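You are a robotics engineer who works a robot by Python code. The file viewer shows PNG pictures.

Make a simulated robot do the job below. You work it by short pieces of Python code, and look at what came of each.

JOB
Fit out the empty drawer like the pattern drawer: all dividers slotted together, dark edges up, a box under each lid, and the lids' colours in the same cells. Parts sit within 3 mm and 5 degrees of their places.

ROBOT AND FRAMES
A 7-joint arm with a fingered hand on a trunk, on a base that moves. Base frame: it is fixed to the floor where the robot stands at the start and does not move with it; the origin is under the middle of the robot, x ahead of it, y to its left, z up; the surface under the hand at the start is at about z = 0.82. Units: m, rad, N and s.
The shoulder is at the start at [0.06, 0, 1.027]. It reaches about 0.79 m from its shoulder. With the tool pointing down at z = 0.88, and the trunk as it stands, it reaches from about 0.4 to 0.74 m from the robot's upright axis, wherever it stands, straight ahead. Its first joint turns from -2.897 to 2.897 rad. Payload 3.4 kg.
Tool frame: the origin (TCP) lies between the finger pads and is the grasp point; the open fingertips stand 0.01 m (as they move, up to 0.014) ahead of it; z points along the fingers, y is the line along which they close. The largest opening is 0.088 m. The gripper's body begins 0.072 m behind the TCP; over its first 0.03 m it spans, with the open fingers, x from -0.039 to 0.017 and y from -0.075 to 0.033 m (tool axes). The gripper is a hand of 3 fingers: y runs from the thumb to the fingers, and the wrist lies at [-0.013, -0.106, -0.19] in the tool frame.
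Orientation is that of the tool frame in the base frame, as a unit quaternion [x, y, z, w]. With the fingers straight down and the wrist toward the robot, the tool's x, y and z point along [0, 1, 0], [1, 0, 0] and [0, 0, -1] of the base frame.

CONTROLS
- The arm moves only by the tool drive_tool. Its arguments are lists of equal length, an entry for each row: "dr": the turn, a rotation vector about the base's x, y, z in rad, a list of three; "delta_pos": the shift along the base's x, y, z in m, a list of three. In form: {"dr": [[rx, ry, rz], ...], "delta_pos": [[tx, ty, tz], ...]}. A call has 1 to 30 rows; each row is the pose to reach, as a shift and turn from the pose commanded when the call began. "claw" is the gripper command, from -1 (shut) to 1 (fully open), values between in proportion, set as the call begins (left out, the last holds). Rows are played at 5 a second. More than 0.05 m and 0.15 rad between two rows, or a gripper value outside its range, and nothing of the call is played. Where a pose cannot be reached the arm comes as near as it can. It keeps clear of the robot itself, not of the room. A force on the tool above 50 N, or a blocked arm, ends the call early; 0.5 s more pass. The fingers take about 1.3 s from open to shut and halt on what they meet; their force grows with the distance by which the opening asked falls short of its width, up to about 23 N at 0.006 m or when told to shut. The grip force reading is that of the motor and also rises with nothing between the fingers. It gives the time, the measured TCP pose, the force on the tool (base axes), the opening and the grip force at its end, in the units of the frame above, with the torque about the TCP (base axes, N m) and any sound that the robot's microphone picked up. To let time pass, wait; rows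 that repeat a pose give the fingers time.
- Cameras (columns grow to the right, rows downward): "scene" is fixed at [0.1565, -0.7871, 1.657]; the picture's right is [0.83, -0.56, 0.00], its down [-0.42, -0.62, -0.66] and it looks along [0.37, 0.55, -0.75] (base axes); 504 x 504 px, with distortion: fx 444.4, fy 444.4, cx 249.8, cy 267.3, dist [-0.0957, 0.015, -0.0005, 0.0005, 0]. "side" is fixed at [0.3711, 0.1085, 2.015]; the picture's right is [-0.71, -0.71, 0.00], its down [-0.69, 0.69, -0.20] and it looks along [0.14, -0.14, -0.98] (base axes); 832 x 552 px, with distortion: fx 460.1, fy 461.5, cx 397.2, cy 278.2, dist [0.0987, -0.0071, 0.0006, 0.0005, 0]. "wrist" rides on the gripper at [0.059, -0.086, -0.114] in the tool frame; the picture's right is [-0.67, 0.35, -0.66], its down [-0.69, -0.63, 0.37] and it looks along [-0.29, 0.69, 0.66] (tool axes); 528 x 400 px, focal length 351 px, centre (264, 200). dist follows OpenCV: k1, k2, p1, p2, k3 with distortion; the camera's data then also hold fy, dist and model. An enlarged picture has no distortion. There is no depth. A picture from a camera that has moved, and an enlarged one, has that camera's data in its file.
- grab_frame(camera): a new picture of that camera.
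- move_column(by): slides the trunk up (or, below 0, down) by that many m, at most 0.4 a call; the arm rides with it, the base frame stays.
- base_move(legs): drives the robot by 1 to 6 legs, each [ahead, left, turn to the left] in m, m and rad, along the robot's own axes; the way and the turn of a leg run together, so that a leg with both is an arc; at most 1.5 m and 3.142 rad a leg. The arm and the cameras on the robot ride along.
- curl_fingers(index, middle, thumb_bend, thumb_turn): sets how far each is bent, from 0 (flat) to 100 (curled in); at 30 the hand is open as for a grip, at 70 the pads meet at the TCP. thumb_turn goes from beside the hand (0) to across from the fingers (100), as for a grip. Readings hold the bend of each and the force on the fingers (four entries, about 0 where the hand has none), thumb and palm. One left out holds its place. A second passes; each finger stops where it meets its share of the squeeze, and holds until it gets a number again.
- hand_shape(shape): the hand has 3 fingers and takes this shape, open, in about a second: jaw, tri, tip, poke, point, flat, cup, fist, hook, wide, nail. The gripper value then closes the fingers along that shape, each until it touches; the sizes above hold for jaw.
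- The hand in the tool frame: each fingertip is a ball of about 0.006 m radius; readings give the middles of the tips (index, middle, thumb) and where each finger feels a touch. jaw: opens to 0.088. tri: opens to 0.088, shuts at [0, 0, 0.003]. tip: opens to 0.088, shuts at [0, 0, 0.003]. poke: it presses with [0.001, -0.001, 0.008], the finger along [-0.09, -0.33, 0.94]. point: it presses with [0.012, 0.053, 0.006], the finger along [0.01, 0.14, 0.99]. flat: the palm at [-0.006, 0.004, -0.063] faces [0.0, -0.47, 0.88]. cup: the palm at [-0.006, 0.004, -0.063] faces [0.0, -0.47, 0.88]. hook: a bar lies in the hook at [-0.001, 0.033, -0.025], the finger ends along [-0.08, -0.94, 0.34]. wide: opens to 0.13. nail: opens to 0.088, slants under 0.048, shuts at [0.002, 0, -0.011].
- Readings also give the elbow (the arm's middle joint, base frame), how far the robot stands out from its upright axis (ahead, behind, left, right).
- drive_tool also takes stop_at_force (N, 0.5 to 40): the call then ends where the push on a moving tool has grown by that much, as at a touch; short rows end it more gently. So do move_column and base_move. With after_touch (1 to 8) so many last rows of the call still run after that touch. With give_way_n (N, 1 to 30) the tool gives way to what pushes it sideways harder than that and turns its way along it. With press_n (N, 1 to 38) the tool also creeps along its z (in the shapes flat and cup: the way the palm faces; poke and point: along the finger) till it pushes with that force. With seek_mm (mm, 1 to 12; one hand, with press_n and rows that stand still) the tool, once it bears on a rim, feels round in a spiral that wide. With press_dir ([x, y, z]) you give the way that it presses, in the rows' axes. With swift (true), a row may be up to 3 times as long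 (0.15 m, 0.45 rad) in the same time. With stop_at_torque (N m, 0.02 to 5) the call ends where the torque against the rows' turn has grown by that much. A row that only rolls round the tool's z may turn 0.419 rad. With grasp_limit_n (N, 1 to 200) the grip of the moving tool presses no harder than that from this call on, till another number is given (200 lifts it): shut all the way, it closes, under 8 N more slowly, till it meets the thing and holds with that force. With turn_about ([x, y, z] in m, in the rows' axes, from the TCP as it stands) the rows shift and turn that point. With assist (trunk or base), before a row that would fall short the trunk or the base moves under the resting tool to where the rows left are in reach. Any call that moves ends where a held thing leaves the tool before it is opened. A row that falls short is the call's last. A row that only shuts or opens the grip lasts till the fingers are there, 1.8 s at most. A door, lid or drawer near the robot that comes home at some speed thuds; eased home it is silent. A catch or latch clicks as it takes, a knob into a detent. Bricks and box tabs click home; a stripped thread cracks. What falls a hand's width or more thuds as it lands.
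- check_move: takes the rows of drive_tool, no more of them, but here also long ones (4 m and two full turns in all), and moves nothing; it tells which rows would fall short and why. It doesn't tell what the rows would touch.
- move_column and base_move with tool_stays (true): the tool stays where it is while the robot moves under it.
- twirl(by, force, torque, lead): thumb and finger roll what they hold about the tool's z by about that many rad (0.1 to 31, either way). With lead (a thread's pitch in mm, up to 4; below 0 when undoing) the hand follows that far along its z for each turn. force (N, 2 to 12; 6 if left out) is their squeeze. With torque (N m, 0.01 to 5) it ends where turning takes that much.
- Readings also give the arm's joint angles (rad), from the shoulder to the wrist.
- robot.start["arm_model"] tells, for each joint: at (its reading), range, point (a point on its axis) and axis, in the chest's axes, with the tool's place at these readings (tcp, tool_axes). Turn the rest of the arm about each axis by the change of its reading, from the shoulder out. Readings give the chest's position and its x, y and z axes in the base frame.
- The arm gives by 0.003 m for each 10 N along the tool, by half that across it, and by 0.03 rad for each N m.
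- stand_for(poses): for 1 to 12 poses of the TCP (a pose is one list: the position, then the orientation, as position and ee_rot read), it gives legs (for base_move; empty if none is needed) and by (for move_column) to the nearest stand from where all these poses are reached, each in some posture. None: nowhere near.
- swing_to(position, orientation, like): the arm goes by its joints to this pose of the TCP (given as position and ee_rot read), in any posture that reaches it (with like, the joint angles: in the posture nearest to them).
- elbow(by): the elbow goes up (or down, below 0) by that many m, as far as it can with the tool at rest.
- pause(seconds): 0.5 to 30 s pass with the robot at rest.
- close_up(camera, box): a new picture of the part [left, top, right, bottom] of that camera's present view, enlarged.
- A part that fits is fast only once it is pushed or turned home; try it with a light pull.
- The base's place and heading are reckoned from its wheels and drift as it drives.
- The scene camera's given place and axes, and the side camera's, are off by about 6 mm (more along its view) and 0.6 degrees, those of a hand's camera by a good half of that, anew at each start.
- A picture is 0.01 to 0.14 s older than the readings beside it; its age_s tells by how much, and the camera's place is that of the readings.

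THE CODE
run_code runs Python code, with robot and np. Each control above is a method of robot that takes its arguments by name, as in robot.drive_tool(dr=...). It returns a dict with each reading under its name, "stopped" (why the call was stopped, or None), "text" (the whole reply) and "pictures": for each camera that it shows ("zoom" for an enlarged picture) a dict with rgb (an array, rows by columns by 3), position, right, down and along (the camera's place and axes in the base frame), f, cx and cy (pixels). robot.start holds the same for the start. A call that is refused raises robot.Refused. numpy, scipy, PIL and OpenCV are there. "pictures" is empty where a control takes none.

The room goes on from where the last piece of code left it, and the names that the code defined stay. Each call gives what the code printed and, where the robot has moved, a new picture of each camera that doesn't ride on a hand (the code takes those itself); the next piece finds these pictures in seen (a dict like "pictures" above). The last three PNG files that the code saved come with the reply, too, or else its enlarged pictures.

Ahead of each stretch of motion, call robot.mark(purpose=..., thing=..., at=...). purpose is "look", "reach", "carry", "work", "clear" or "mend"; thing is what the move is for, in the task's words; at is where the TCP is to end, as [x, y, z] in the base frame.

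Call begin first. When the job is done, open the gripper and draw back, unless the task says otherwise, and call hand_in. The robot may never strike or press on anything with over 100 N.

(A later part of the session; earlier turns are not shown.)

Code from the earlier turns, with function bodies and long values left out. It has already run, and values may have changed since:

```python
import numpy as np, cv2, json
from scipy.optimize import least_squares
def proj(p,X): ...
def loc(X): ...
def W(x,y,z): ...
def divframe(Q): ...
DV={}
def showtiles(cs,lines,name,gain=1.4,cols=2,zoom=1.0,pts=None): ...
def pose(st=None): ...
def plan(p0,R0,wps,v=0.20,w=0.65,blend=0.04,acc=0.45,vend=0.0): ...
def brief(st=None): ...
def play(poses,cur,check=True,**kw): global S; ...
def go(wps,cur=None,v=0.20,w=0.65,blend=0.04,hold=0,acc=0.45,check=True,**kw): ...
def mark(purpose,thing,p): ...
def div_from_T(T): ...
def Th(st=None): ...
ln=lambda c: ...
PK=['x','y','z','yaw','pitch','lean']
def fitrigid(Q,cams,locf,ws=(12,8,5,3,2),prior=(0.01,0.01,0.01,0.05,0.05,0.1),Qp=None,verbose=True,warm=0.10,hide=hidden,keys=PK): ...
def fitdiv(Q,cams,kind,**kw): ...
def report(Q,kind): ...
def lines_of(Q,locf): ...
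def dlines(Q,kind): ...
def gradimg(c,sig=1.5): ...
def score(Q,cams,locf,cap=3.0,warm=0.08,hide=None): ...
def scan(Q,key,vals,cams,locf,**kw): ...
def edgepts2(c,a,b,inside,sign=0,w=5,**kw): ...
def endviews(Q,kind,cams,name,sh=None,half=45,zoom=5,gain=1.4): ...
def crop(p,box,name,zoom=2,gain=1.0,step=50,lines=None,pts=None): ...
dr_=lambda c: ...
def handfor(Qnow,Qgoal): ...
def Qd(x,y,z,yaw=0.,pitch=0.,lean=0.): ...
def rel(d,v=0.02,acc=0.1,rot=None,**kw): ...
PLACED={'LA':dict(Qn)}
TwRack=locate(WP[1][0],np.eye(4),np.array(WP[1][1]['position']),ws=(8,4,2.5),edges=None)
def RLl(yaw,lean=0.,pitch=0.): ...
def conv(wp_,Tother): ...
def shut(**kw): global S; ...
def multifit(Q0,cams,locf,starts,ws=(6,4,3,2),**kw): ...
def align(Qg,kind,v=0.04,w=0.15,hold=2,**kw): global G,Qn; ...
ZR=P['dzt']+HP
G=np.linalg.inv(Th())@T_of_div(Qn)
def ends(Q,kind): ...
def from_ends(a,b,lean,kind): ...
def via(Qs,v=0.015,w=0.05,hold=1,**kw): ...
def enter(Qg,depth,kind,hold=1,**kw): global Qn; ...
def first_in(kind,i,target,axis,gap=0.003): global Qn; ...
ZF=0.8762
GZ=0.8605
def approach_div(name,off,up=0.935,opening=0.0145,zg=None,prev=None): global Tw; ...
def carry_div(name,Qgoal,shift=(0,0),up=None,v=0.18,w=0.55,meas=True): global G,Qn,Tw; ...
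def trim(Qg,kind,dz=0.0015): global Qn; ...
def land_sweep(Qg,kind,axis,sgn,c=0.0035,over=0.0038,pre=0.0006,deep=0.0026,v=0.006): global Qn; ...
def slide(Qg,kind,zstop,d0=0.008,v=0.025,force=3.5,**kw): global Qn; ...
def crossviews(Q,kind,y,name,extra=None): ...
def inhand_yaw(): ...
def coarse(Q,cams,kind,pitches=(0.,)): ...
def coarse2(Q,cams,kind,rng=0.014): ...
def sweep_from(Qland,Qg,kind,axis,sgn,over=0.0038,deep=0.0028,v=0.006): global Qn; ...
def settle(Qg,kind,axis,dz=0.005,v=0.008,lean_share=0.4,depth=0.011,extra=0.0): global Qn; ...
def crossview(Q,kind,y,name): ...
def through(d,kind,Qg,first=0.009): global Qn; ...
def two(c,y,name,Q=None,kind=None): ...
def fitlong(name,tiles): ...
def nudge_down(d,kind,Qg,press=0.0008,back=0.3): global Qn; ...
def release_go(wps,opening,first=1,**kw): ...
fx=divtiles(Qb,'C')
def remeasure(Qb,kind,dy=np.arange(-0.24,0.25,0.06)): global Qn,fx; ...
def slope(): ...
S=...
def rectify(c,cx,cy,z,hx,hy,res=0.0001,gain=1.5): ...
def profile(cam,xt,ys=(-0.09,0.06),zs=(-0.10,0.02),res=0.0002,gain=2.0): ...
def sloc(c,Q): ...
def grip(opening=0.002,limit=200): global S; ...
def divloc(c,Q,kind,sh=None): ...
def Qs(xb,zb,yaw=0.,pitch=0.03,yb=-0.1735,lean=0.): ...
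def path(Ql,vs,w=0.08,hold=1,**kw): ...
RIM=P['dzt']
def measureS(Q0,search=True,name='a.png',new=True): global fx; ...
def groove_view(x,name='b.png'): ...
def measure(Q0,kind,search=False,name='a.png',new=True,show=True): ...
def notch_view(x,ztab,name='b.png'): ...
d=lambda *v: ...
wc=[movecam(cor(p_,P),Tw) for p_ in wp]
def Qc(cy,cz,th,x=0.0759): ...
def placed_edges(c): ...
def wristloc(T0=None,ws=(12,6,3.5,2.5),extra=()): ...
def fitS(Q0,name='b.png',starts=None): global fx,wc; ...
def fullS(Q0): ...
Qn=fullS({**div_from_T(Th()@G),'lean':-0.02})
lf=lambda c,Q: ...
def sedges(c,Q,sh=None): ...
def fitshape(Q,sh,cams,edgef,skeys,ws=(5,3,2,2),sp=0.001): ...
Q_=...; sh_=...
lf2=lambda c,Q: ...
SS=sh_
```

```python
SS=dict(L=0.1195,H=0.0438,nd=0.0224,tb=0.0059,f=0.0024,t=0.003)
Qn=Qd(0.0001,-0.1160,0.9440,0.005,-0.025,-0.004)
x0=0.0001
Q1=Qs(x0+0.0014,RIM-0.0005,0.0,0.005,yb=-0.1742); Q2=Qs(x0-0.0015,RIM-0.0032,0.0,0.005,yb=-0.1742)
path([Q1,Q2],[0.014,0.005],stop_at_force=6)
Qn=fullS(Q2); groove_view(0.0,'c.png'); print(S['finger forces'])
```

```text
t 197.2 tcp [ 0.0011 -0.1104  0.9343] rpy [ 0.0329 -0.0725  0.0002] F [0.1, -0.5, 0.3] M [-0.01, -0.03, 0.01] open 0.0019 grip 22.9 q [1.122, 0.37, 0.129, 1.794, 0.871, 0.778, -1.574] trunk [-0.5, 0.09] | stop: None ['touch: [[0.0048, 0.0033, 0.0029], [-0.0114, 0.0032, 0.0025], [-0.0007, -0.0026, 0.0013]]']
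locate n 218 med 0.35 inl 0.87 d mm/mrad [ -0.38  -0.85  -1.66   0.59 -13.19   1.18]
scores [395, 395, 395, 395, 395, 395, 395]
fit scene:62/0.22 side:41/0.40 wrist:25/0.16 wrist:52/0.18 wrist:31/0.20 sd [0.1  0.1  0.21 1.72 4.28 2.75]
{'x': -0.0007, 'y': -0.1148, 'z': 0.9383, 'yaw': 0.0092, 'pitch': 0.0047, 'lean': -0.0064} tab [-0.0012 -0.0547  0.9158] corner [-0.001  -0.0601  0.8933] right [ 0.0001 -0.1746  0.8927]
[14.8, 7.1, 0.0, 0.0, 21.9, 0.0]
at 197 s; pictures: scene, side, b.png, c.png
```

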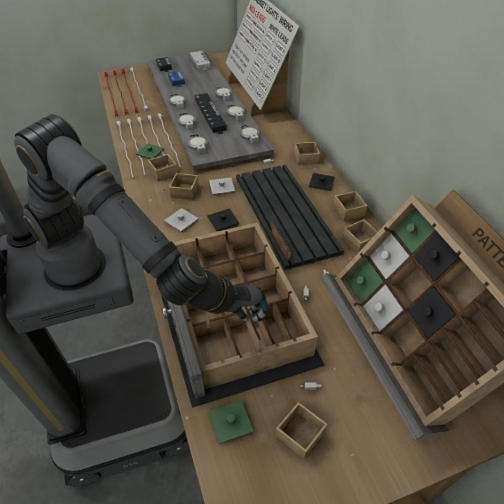

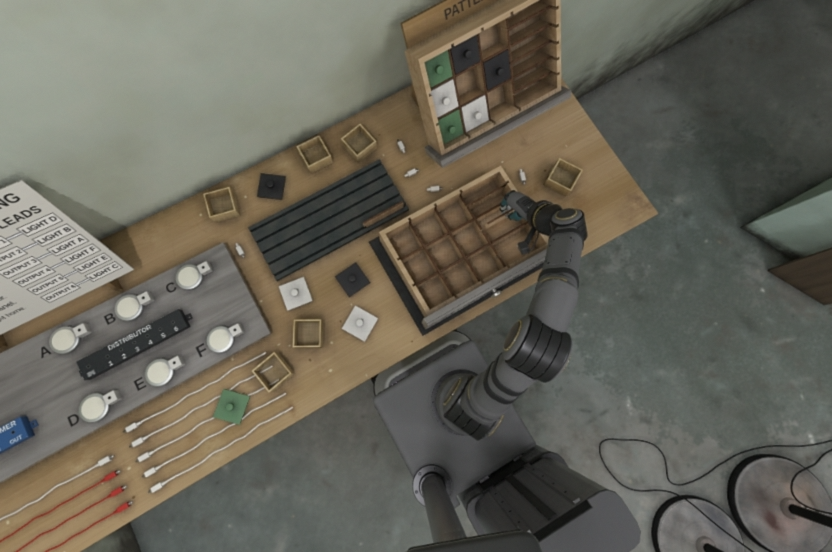

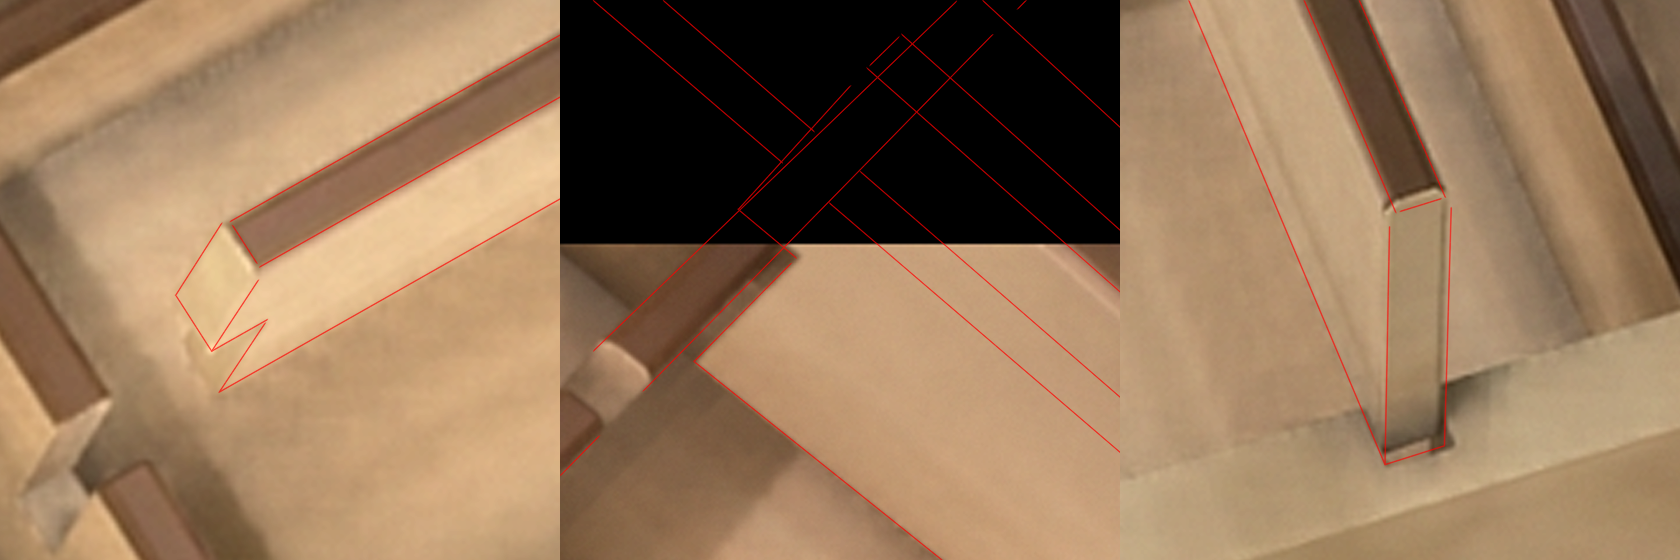

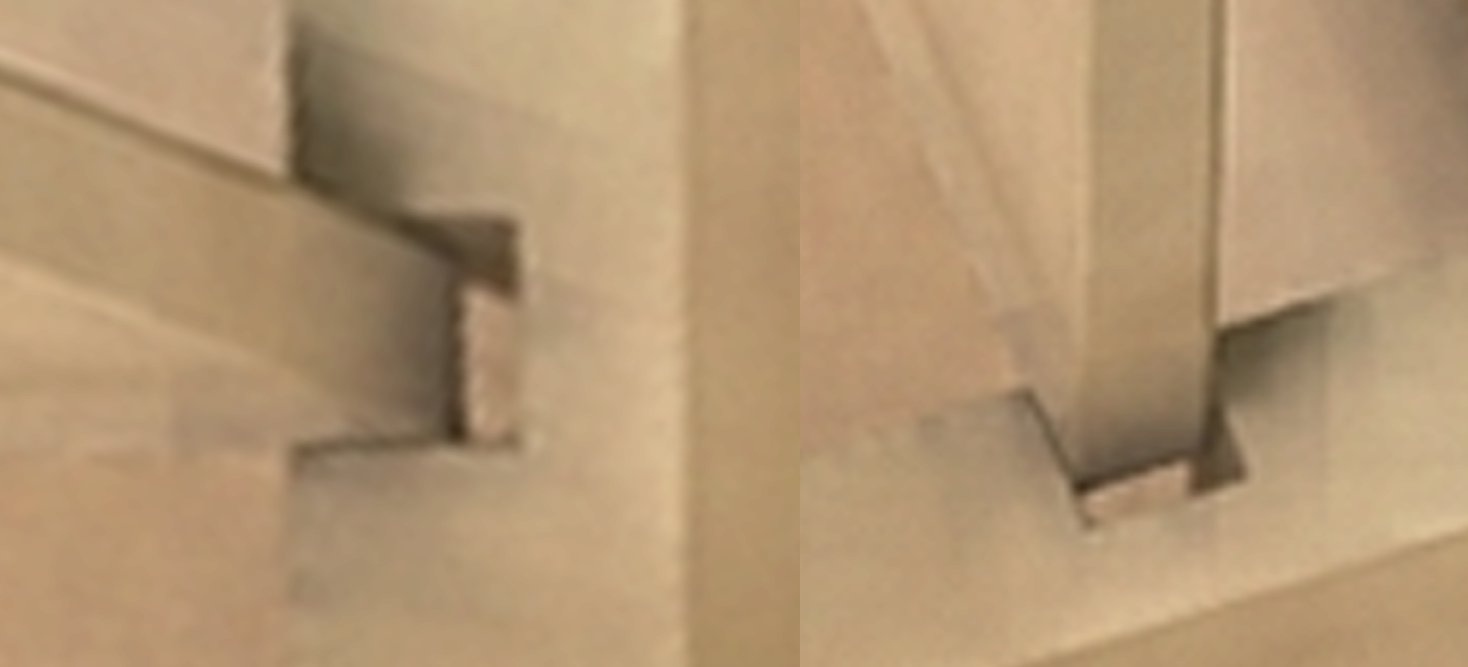

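```python
Qg=Qd(0.0001,-0.1154,ZR,0.002,-0.004,0)
a=handfor(Qn,{**Qg,'z':0.930}); b=handfor(Qn,{**Qg,'z':0.9015})
go([a,b],v=0.025,w=0.12,acc=0.15,blend=0.004,hold=2,stop_at_force=3)
Qn=fitS({**Qg,'z':Qn['z']+pose()[0][2]-a[0][2]+0.930-Qn['z']},starts=[dict(),dict(pitch=0.03),dict(pitch=-0.03),dict(y=0.0015),dict(y=-0.0015),dict(yaw=0.02),dict(yaw=-0.02)])
notch_view(0.0,Qn['z'],'c.png')
```

```text
t 199.6 tcp [ 0.0024 -0.1122  0.8965] rpy [ 0.0216 -0.0711 -0.0093] F [0.5, 0.4, -0.2] M [0.05, 0.0, 0.01] open 0.0019 grip 23.3 q [1.136, 0.438, 0.152, 1.829, 0.935, 0.691, -1.677] trunk [-0.5, 0.09] | stop: None ['mean force: [0.13, 0.62, -0.21]', 'touch: [[0.0047, 0.0027, 0.0032], [-0.0097, 0.0029, 0.0018], [0.0004, -0.0026, 0.0018]]']
locate n 247 med 0.31 inl 0.88 d mm/mrad [ -0.29  -0.7   -2.34   1.03 -12.67   0.01]
scores [328, 328, 328, 328, 328, 327, 327]
fit scene:23/0.12 side:40/0.36 wrist:22/0.11 wrist:42/0.19 wrist:23/0.72 sd [0.1  0.12 0.19 2.53 4.3  3.39]
{'x': 0.0002, 'y': -0.1153, 'z': 0.9019, 'yaw': 0.0032, 'pitch': 0.0087, 'lean': -0.0049} tab [ 0.0001 -0.0551  0.8796] corner [ 0.0002 -0.0604  0.857 ] right [ 0.0006 -0.1749  0.856 ]
at 200 s; pictures: scene, side, b.png, c.png
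```

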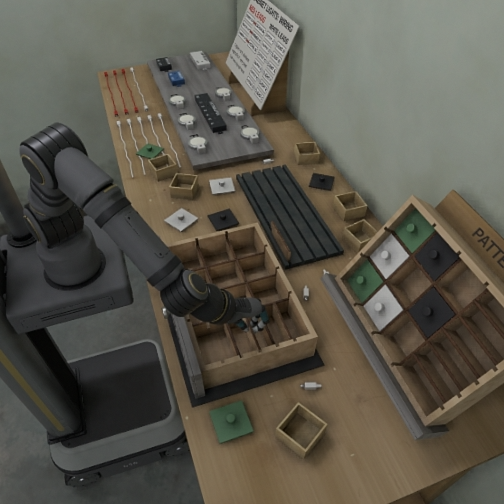

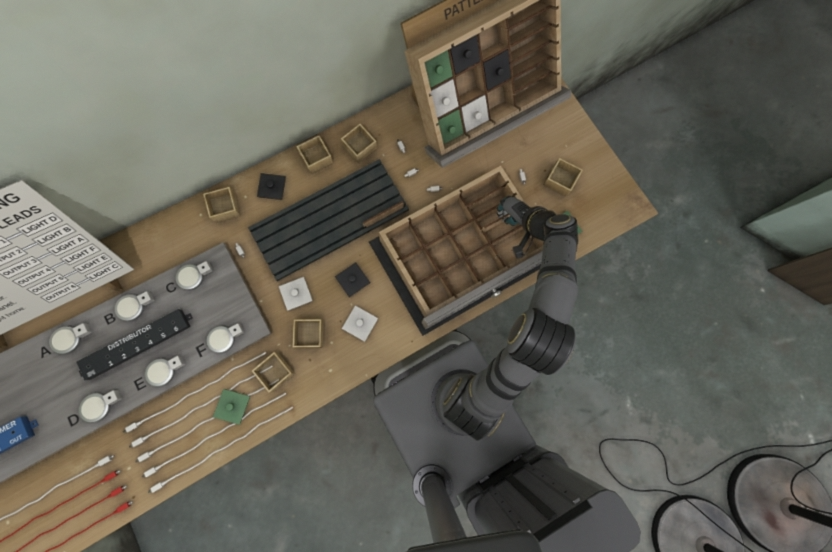

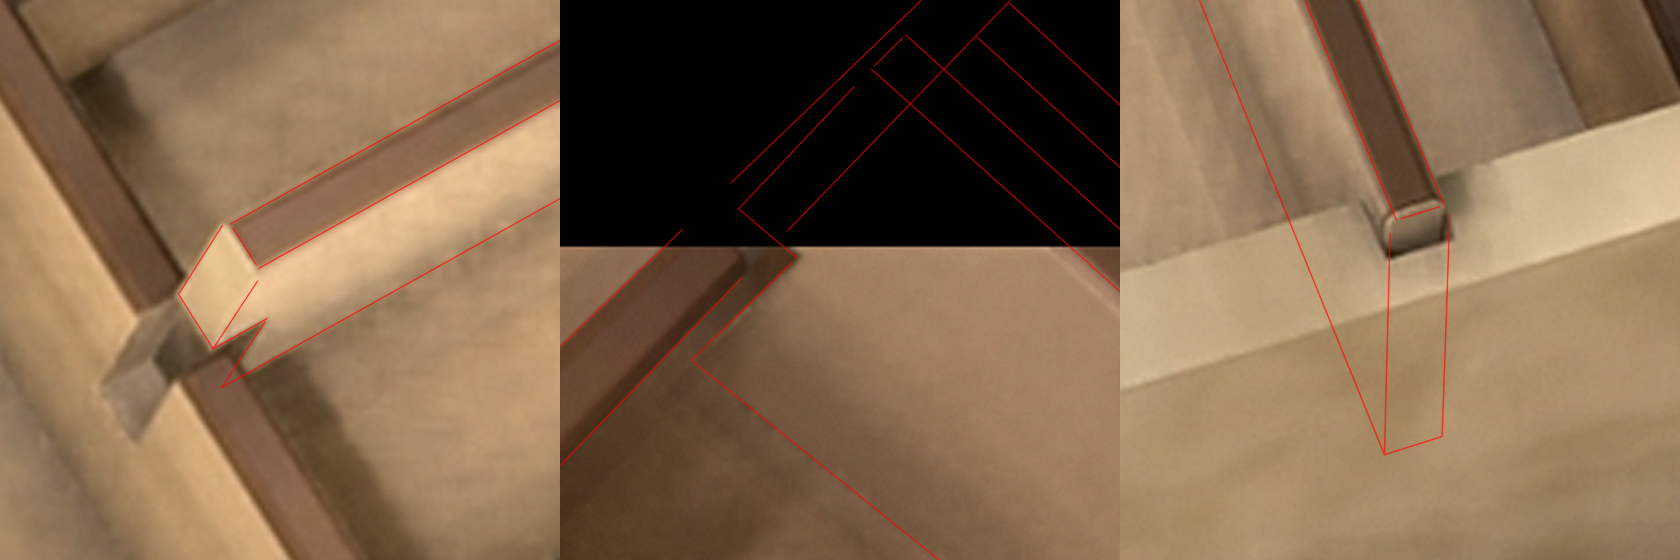

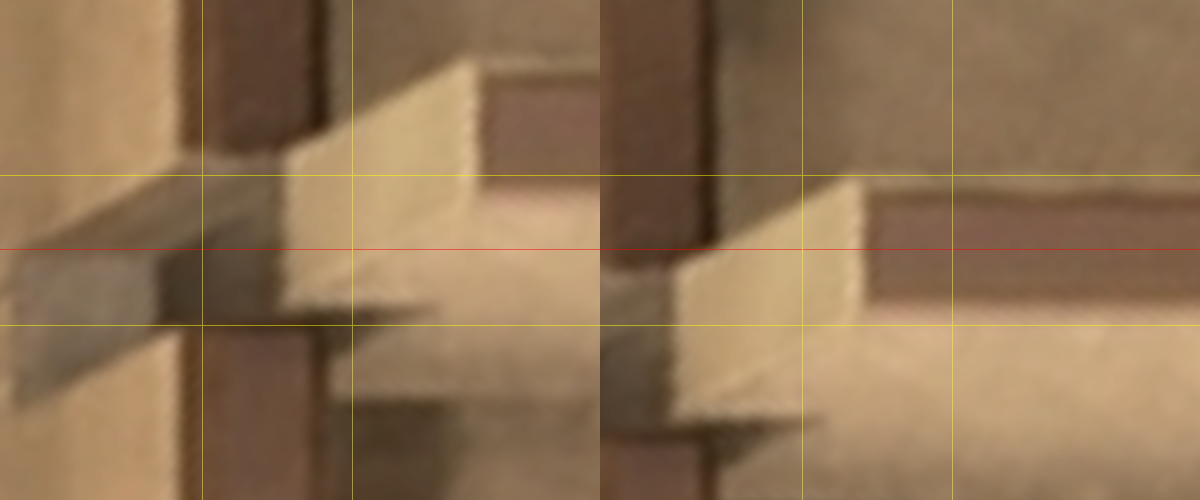

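```python
p,R=pose()
go([(p+d(0.0001,0,-0.012),R),(p+d(0.0001,0.0012,-0.0275),R)],v=0.016,acc=0.08,blend=0.003,hold=1,stop_at_force=3.5)
Qn=fitS({**Qn,'z':Qn['z']+pose()[0][2]-p[2]},starts=[dict(),dict(pitch=0.04),dict(pitch=0.08),dict(y=0.0015),dict(z=0.0015)])
```

```text
t 201.3 tcp [ 0.0008 -0.1126  0.8864] rpy [ 0.0293 -0.0642 -0.0136] F [0.7, -0.9, 1.5] M [0.05, -0.04, -0.02] open 0.002 grip 23.2 q [1.091, 0.459, 0.099, 1.827, 0.97, 0.693, -1.705] trunk [-0.5, 0.09] | stop: stopped in row 6: the force on the tool changed by as much as was asked; the commanded pose now lies on the row's line, as far along as the tool got ['touch: [[0.0056, 0.0029, 0.0029], [-0.0095, 0.0028, 0.0027], [0.0001, -0.003, 0.0021]]', "stopped in row 6: the force on the tool changed by as much as was asked; the commanded pose now lies on the row's line, as far along as the tool got"]
locate n 229 med 0.31 inl 0.86 d mm/mrad [  0.03  -1.92  -1.79  -0.76 -16.28  -1.37]
scores [309, 309, 309, 308, 307]
fit scene:23/0.37 side:42/0.19 wrist:34/0.29 wrist:43/0.06 wrist:15/0.34 sd [0.12 0.1  0.22 2.14 4.51 3.22]
{'x': -0.0, 'y': -0.1162, 'z': 0.8925, 'yaw': 0.0032, 'pitch': 0.0972, 'lean': -0.0015} tab [-0.0002 -0.0543  0.8756] corner [-0.0002 -0.0576  0.8527] right [ 0.0002 -0.1715  0.8415]
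at 201 s; pictures: scene, side, b.png
```

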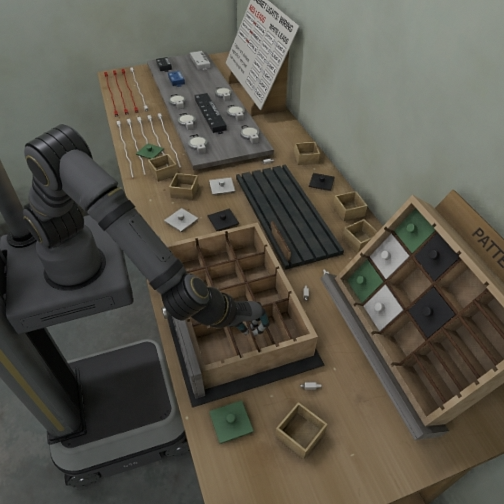

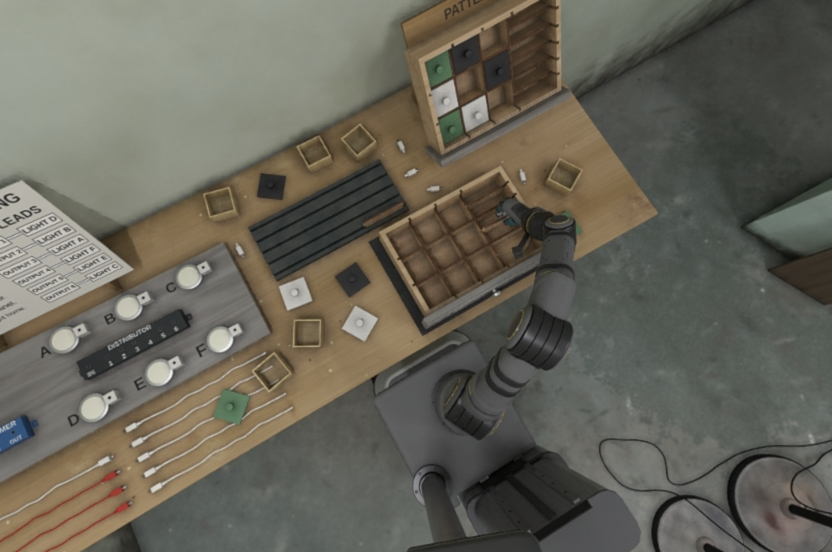

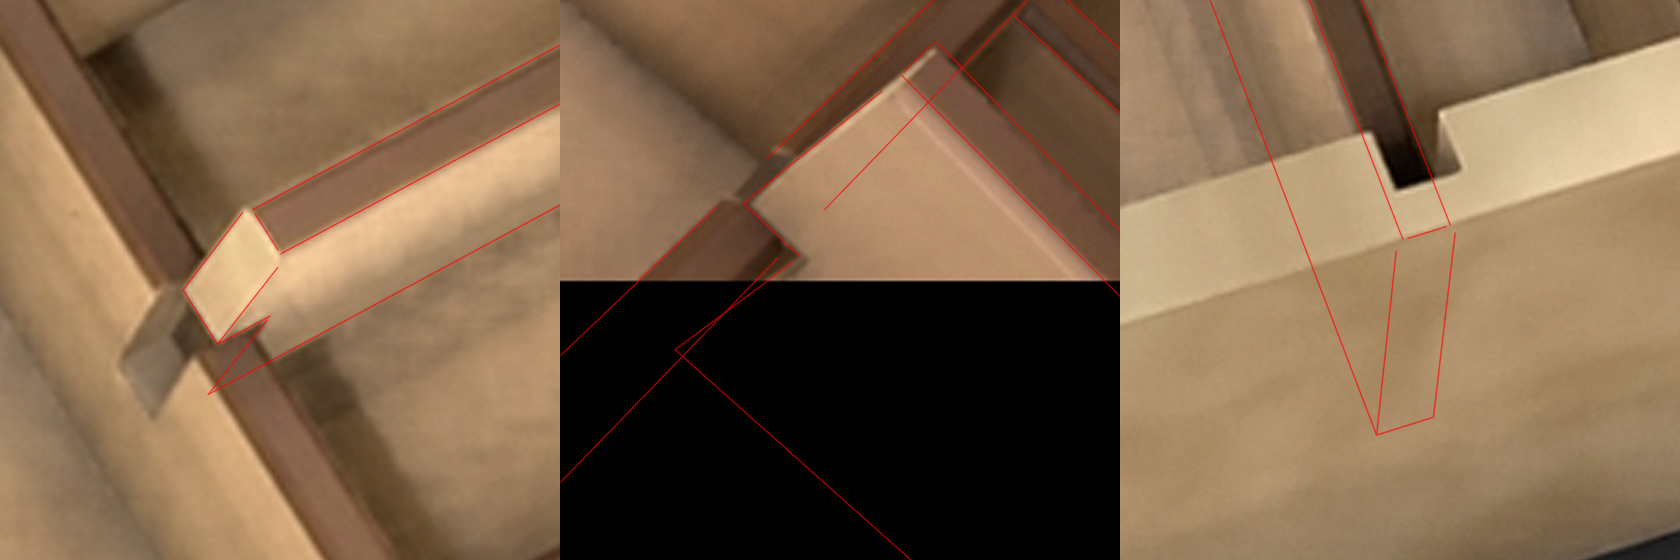

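```python
def tab_in(dx,force=5):
    global Qn
    cur=pose(); p,R=cur; dz=Qn['z']-ZF+0.002
    h1=(p+d(dx,0,-0.0008),R); h2=(p+d(dx*0.65,0.0008,-0.005),R); h3=(p+d(dx*0.55,-0.1138-Qn['y'],-dz),R)
    play(plan(*cur,[h1],v=0.0025,acc=0.03)+plan(*h1,[h2,h3],v=0.016,acc=0.05,blend=0.003)+[h3],cur,stop_at_force=force)
    Qn=fitS({**Qn,'z':Qn['z']+pose()[0][2]-p[2],'pitch':0.03,'y':-0.1148},starts=[dict(),dict(pitch=0.04),dict(pitch=-0.03),dict(pitch=0.07,y=-0.0015),dict(y=0.0015),dict(z=0.0015)])
tab_in(0.0017)
```

```text
t 204.1 tcp [ 0.0012 -0.1102  0.8705] rpy [ 0.0265 -0.0646 -0.0135] F [-1.6, -0.6, 2.2] M [-0.04, 0.02, 0.02] open 0.0017 grip 23.0 q [1.1, 0.494, 0.117, 1.841, 1.007, 0.654, -1.761] trunk [-0.5, 0.09] | stop: None ['touch: [[0.004, 0.0029, 0.0023], [-0.0096, 0.0023, 0.0018], [-0.0002, -0.0024, 0.0021]]']
locate n 214 med 0.28 inl 0.88 d mm/mrad [ -0.39  -0.59  -2.82  -1.1  -13.67   0.2 ]
scores [242, 241, 241, 240, 239, 237]
fit scene:22/0.54 side:34/0.61 wrist:25/0.32 wrist:50/0.48 wrist:35/0.51 sd [0.14 0.17 0.33 2.65 7.01 4.29]
{'x': 0.0006, 'y': -0.1128, 'z': 0.8755, 'yaw': -0.0054, 'pitch': 0.0067, 'lean': -0.0018} tab [ 0.001  -0.0526  0.8531] corner [ 0.001  -0.058   0.8306] right [ 0.0003 -0.1725  0.8298]
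at 204 s; pictures: scene, side, b.png
```

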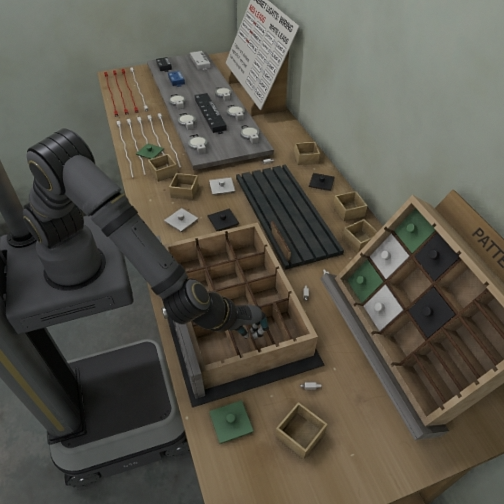

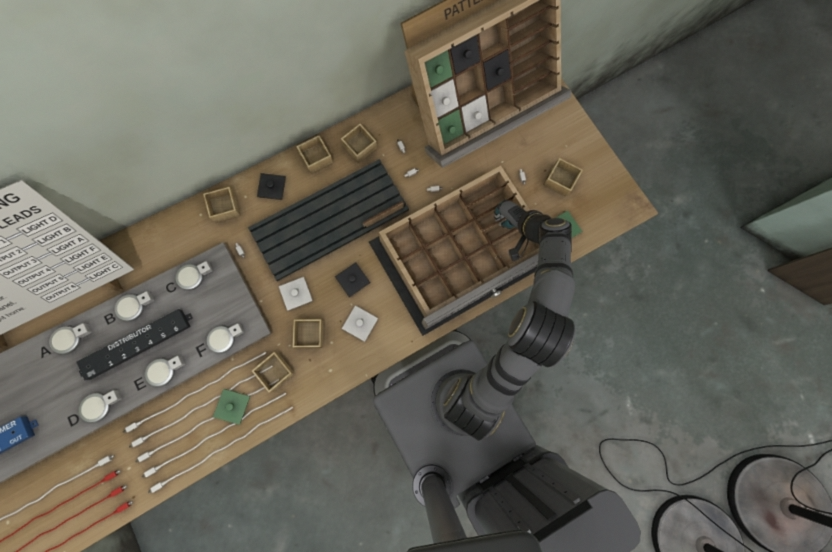

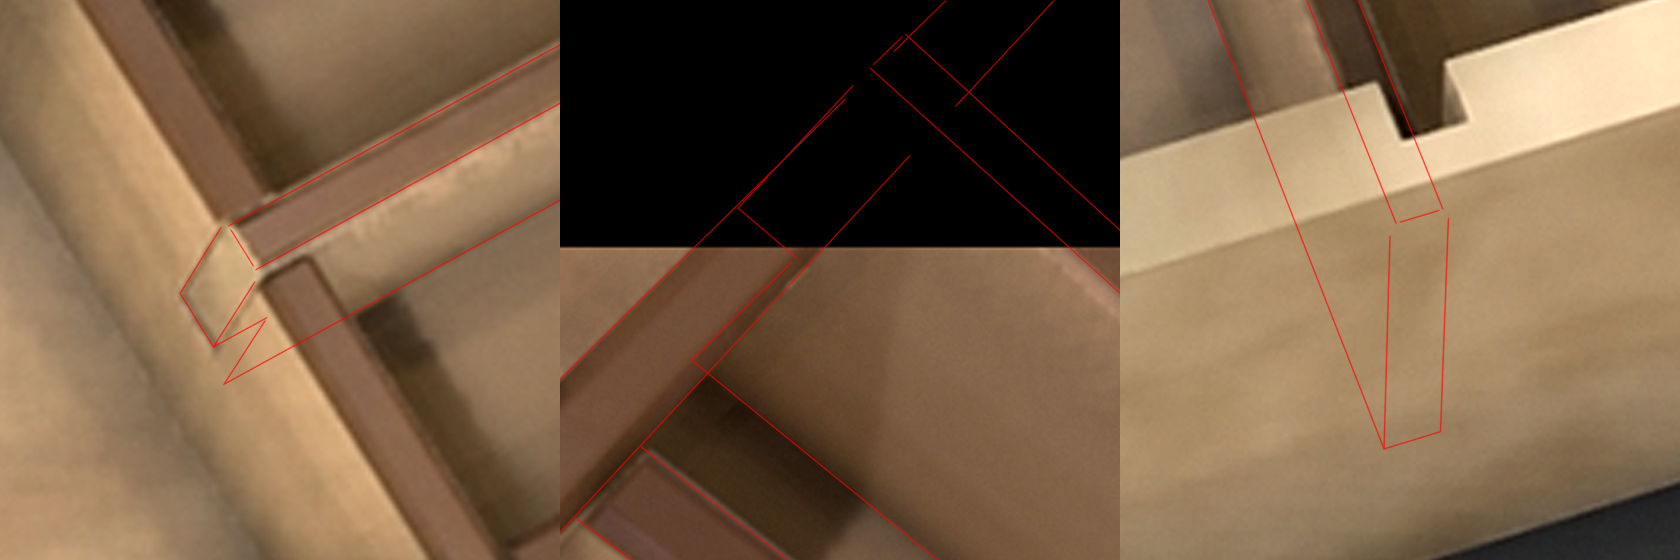

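```python
PLACED['S2']=Qd(0.0003,-0.1130,0.876,0,0,0)
name='S1'; dv=DV[name]; p,R=pose(); l=loc(p); Rg=RLl(0,-0.06)
tgt=conv((W(dv['x']+0.0008,dv['y']-0.0005,GZ+0.0005),Rg),TwRack)
mark('reach','short divider',tgt[0])
release_go([(W(l[0],l[1],0.935),R),(tgt[0]+[0,0,0.06],tgt[1]),tgt],0.013,blend=[0.025,0.022])
Tw=TwRack.copy(); brief(); l=loc(pose()[0])
if abs(l[0]-dv['x'])<0.003 and abs(l[1]-dv['y'])<0.004 and abs(l[2]-GZ)<0.003:
    grip(0.0001)
    if S['grasp_force']>10:
        carry_div('S1',Qd(-0.0761+0.0025,-0.1138,ZR+0.004,0,0.015,0),meas=False)
        Qn=fullS({**div_from_T(Th()@G)})
```

```text
t 208.3 tcp [0.1749 0.1433 0.8612] rpy [-0.0018 -0.0486  0.0032] F [-0.3, -0.3, -1.4] M [0.02, 0.0, -0.01] open 0.0141 grip 0.0 q [0.346, 0.511, 0.162, 1.836, 0.55, 0.131, -0.75] trunk [-0.5, 0.09] | stop: None []
t 208.3 tcp [0.174  0.1435 0.8601] rpy [-0.0024 -0.0593  0.0007] F [-0.3, -0.3, -1.4] M [0.02, 0.0, -0.01] open 0.0141 grip 0.0 q [0.346, 0.511, 0.162, 1.836, 0.55, 0.131, -0.75] trunk [-0.5, 0.09] | stop: None []
t 209.6 tcp [0.1739 0.1437 0.8599] rpy [-0.0024 -0.0593  0.0007] F [-0.8, 0.9, -0.1] M [0.04, -0.02, 0.04] open 0.0021 grip 23.2 q [0.347, 0.511, 0.166, 1.836, 0.55, 0.129, -0.752] trunk [-0.5, 0.09] | stop: None ['mean force: [-0.18, 0.09, 0.13]', 'touch: [[0.0046, 0.0009, 0.0021], [-0.0118, 0.0007, 0.0039], [-0.0016, -0.0045, 0.0017]]']
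[12.2, 8.7, 0.1, 0.0, 21.2, 0.0] [[0.0039, 0.0037, 0.0029], [-0.0111, 0.0054, 0.0029], [-0.0009, -0.0081, 0.002]] [71.0, 70.0, 68.0, 100.0]
t 213.3 tcp [-0.0747 -0.1135  0.9341] rpy [ 0.0114 -0.0746 -0.0069] F [-0.3, 0.1, 0.0] M [0.0, 0.02, -0.04] open 0.0009 grip 23.3 q [0.948, 0.248, -0.25, 1.953, 0.981, 0.911, -1.784] trunk [-0.5, 0.09] | stop: None ['mean force: [-0.5, -0.28, -0.07]', 'touch: [[0.0034, 0.0021, 0.0017], [-0.0084, 0.0013, 0.0032], [-0.0014, -0.0039, 0.0015]]']
[[0.0034, 0.0051, 0.0023], [-0.0078, 0.0045, 0.0029], [-0.0012, -0.0066, 0.0025]] [12.6, 9.1, 0.0, 0.0, 21.7, 0.0]
locate n 303 med 0.24 inl 0.82 d mm/mrad [-1.93  0.19 -3.02 -2.81 -9.14 -1.6 ]
scores [389, 389, 389, 389, 389, 389, 389]
fit scene:61/0.68 side:41/0.20 wrist:33/0.20 wrist:48/0.10 wrist:37/0.09 sd [0.08 0.08 0.14 1.5  3.03 2.86]
{'x': -0.0748, 'y': -0.1154, 'z': 0.943, 'yaw': -0.0452, 'pitch': 0.0196, 'lean': 0.0355} tab [-0.0729 -0.055   0.9214] corner [-0.0739 -0.06    0.8988] right [-0.0792 -0.1743  0.8966]
at 213 s; pictures: scene, side, b.png
```

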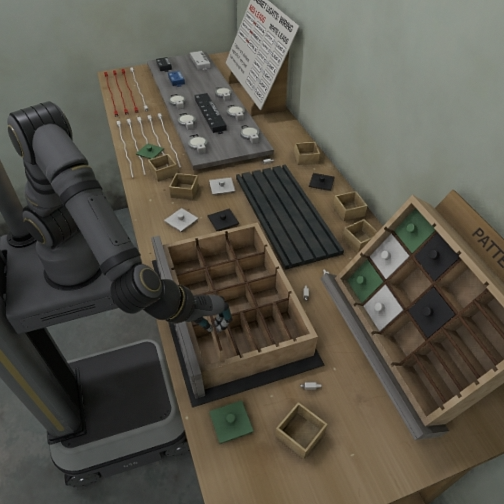

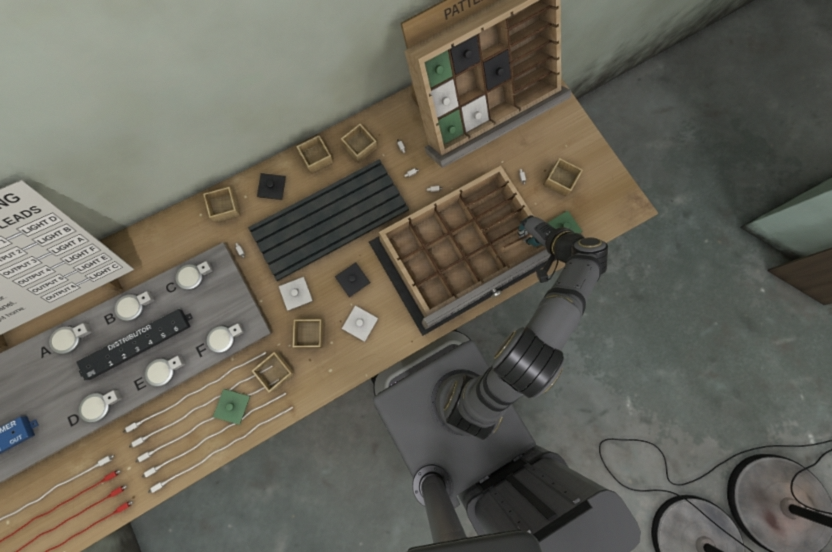

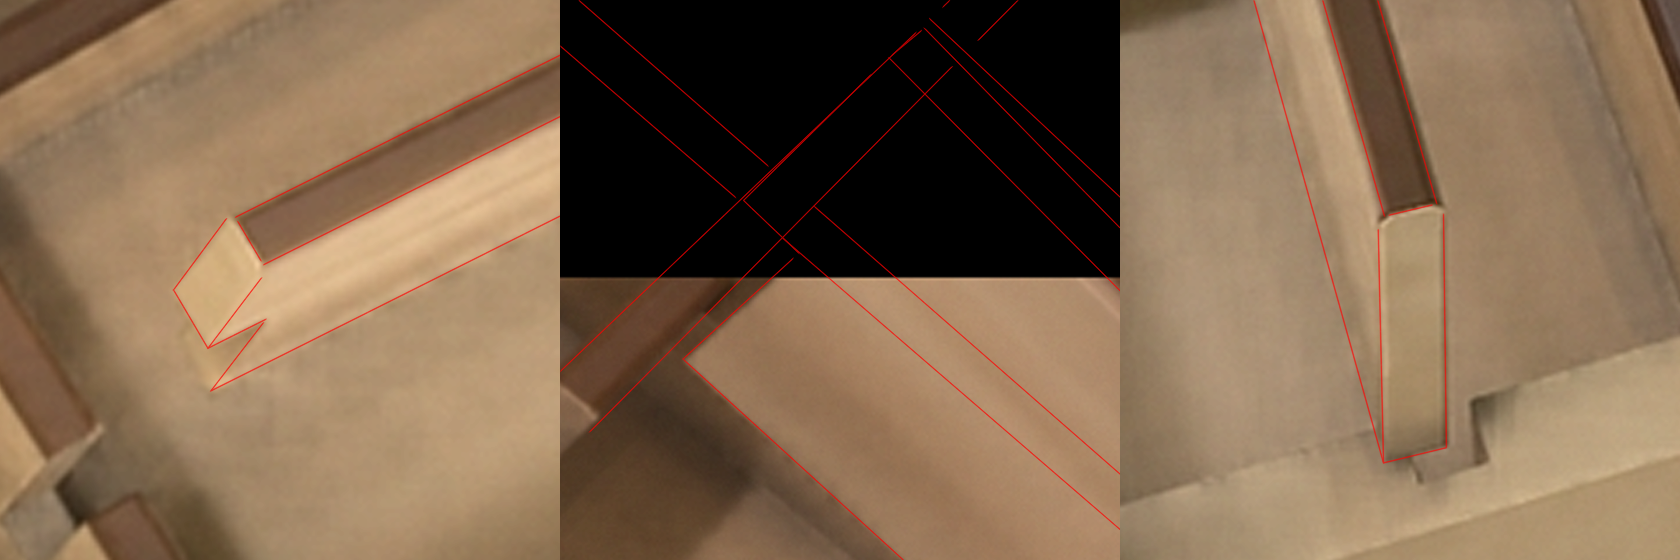

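```python
x0=-0.0760
Q1=Qs(x0-0.0017,RIM-0.0014,-0.025,0.016,yb=-0.1742,lean=0.028); Q2=Qs(x0+0.0016,RIM-0.0040,0.005,0.012,yb=-0.1742,lean=0.018)
cur=pose(); hs=[handfor(Qn,Q) for Q in (Q1,Q2)]
go(hs,v=0.004,w=0.04,acc=0.05,blend=0.001,hold=1,stop_at_force=6)
Qn=fitS(Q2,starts=[dict(),dict(pitch=-0.04),dict(yaw=-0.03),dict(yaw=0.03),dict(y=0.0015),dict(x=-0.0015),dict(z=0.0015)]); groove_view(-0.076,'c.png')
```

```text
t 215.4 tcp [-0.0719 -0.1124  0.933 ] rpy [ 0.0063 -0.0788  0.0497] F [-0.4, 0.0, 0.6] M [-0.01, -0.01, -0.02] open 0.002 grip 23.1 q [0.962, 0.276, -0.241, 1.939, 0.998, 0.941, -1.852] trunk [-0.5, 0.09] | stop: None ['touch: [[0.0049, 0.0018, 0.0021], [-0.0071, 0.0006, 0.003], [0.0013, -0.004, 0.0013]]']
locate n 306 med 0.29 inl 0.82 d mm/mrad [ -2.11  -0.32  -2.36   0.66 -11.28  -1.16]
scores [383, 383, 383, 383, 383, 383, 383]
fit scene:58/0.68 side:43/0.20 wrist:36/1.05 wrist:46/0.15 wrist:38/0.11 sd [0.1  0.14 0.16 1.59 3.46 3.06]
{'x': -0.0736, 'y': -0.1138, 'z': 0.9387, 'yaw': -0.0247, 'pitch': -0.0032, 'lean': 0.0207} tab [-0.0726 -0.0539  0.9157] corner [-0.0732 -0.0594  0.8932] right [-0.076  -0.1739  0.8936]
at 215 s; pictures: scene, side, b.png, c.png
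```

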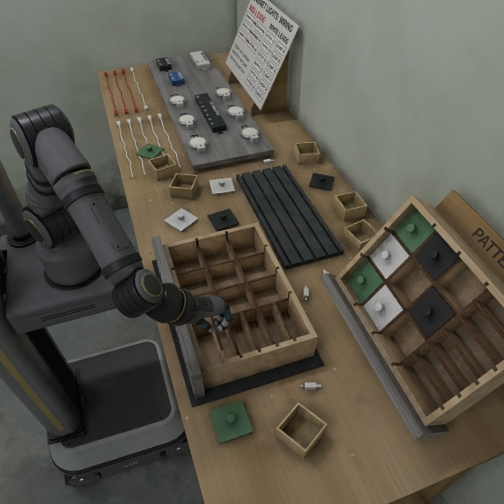

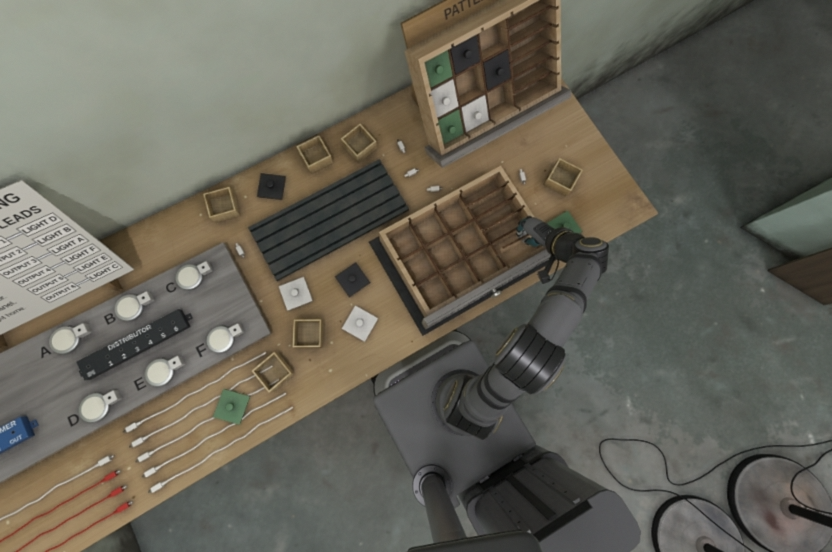

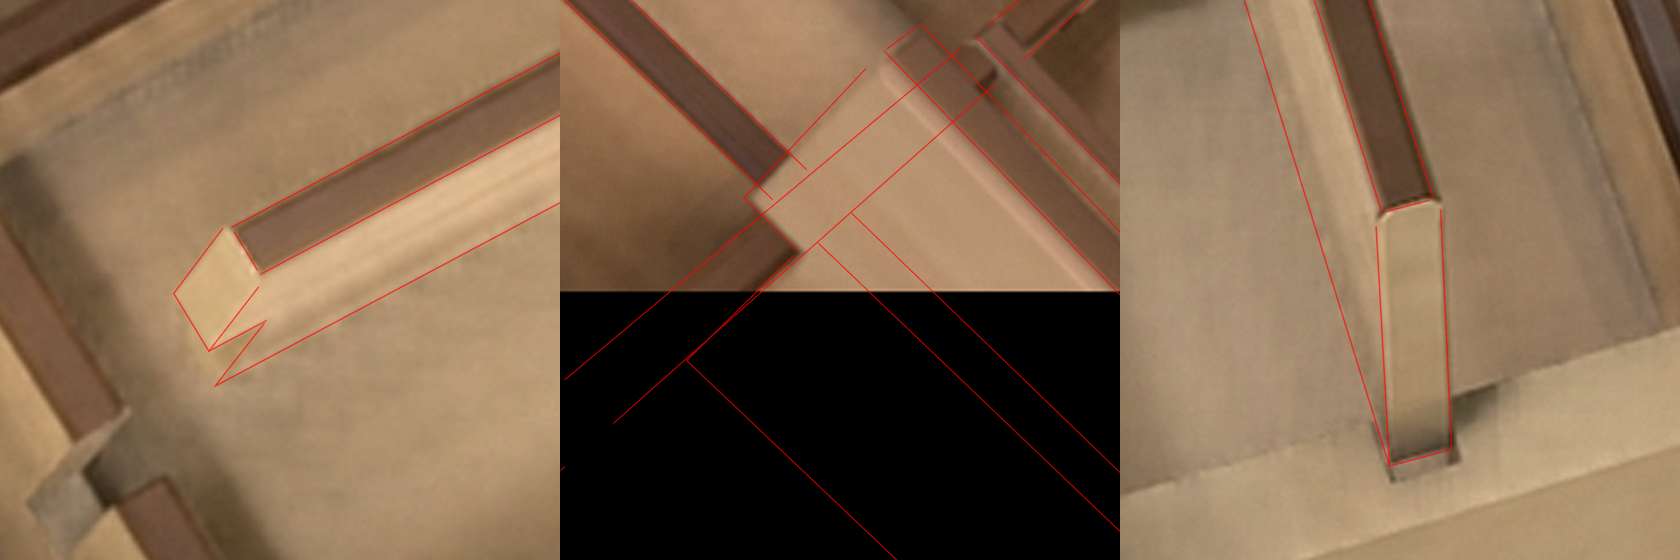

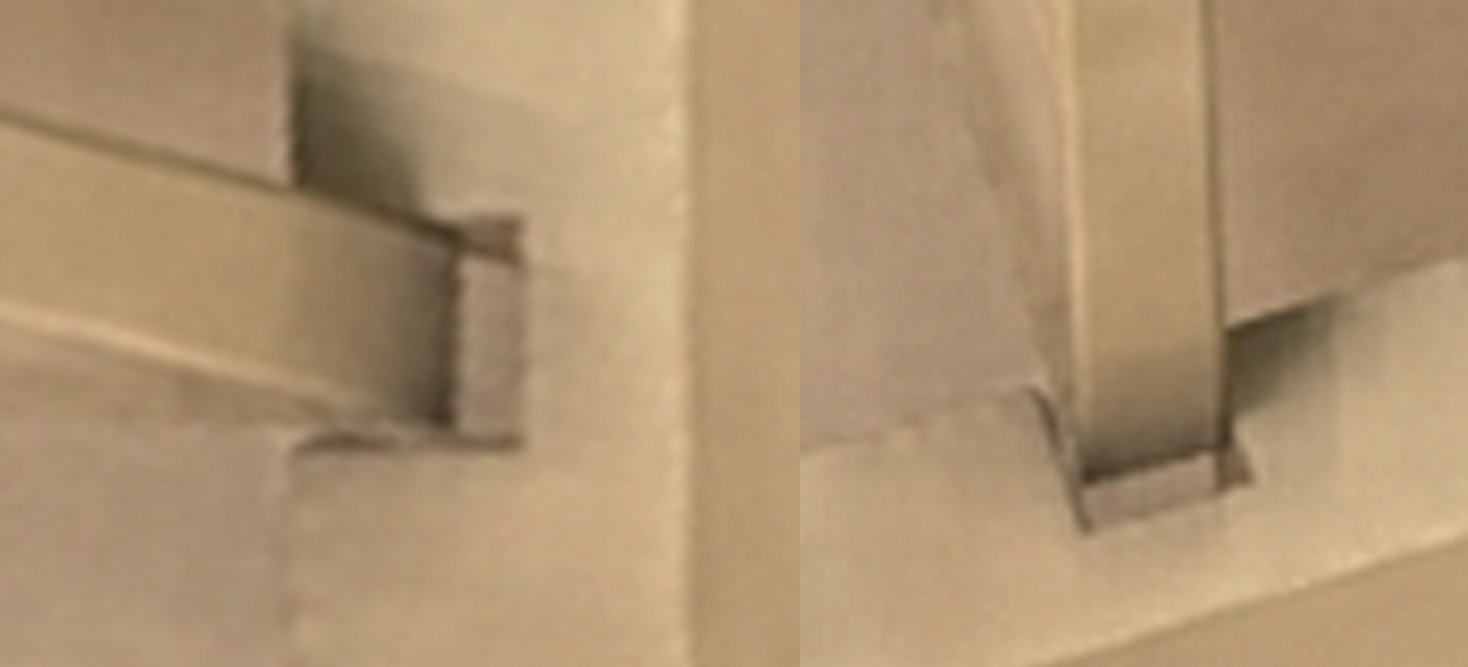

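```python
Qg=Qd(-0.0758,-0.1151,ZR,-0.018,-0.004,0.012)
a=handfor(Qn,{**Qg,'z':0.930}); b=handfor(Qn,{**Qg,'z':0.9012}); z0=pose()[0][2]
go([a,b],v=0.025,w=0.12,acc=0.15,blend=0.004,hold=2,stop_at_force=3)
Qn=fitS({**Qg,'yaw':0.,'lean':0.,'z':Qn['z']+pose()[0][2]-z0},starts=[dict(),dict(pitch=0.03),dict(pitch=-0.03),dict(y=0.0015),dict(y=-0.0015),dict(yaw=0.02),dict(yaw=-0.02)])
notch_view(-0.0761,Qn['z'],'c.png')
```

```text
t 217.8 tcp [-0.073  -0.1151  0.8957] rpy [ 0.004  -0.0876  0.0598] F [0.2, -0.4, 0.6] M [-0.02, 0.01, 0.03] open 0.002 grip 22.3 q [0.993, 0.36, -0.222, 1.967, 1.093, 0.904, -1.997] trunk [-0.5, 0.09] | stop: None ['mean force: [0.24, 0.11, -0.26]', 'touch: [[0.0052, 0.0018, 0.0021], [-0.0066, 0.0015, 0.0032], [0.0011, -0.005, 0.0017]]']
locate n 270 med 0.49 inl 0.79 d mm/mrad [ -0.29  -1.24  -3.67   0.91 -12.    -0.2 ]
scores [329, 329, 329, 329, 329, 329, 329]
fit scene:30/0.16 side:38/0.41 wrist:34/0.20 wrist:36/0.12 wrist:12/0.35 sd [0.08 0.12 0.16 2.21 4.52 2.84]
{'x': -0.0759, 'y': -0.1156, 'z': 0.901, 'yaw': -0.0015, 'pitch': 0.0193, 'lean': -0.0136} tab [-0.0755 -0.0552  0.8793] corner [-0.0752 -0.0602  0.8567] right [-0.0754 -0.1747  0.8545]
at 218 s; pictures: scene, side, b.png, c.png
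```

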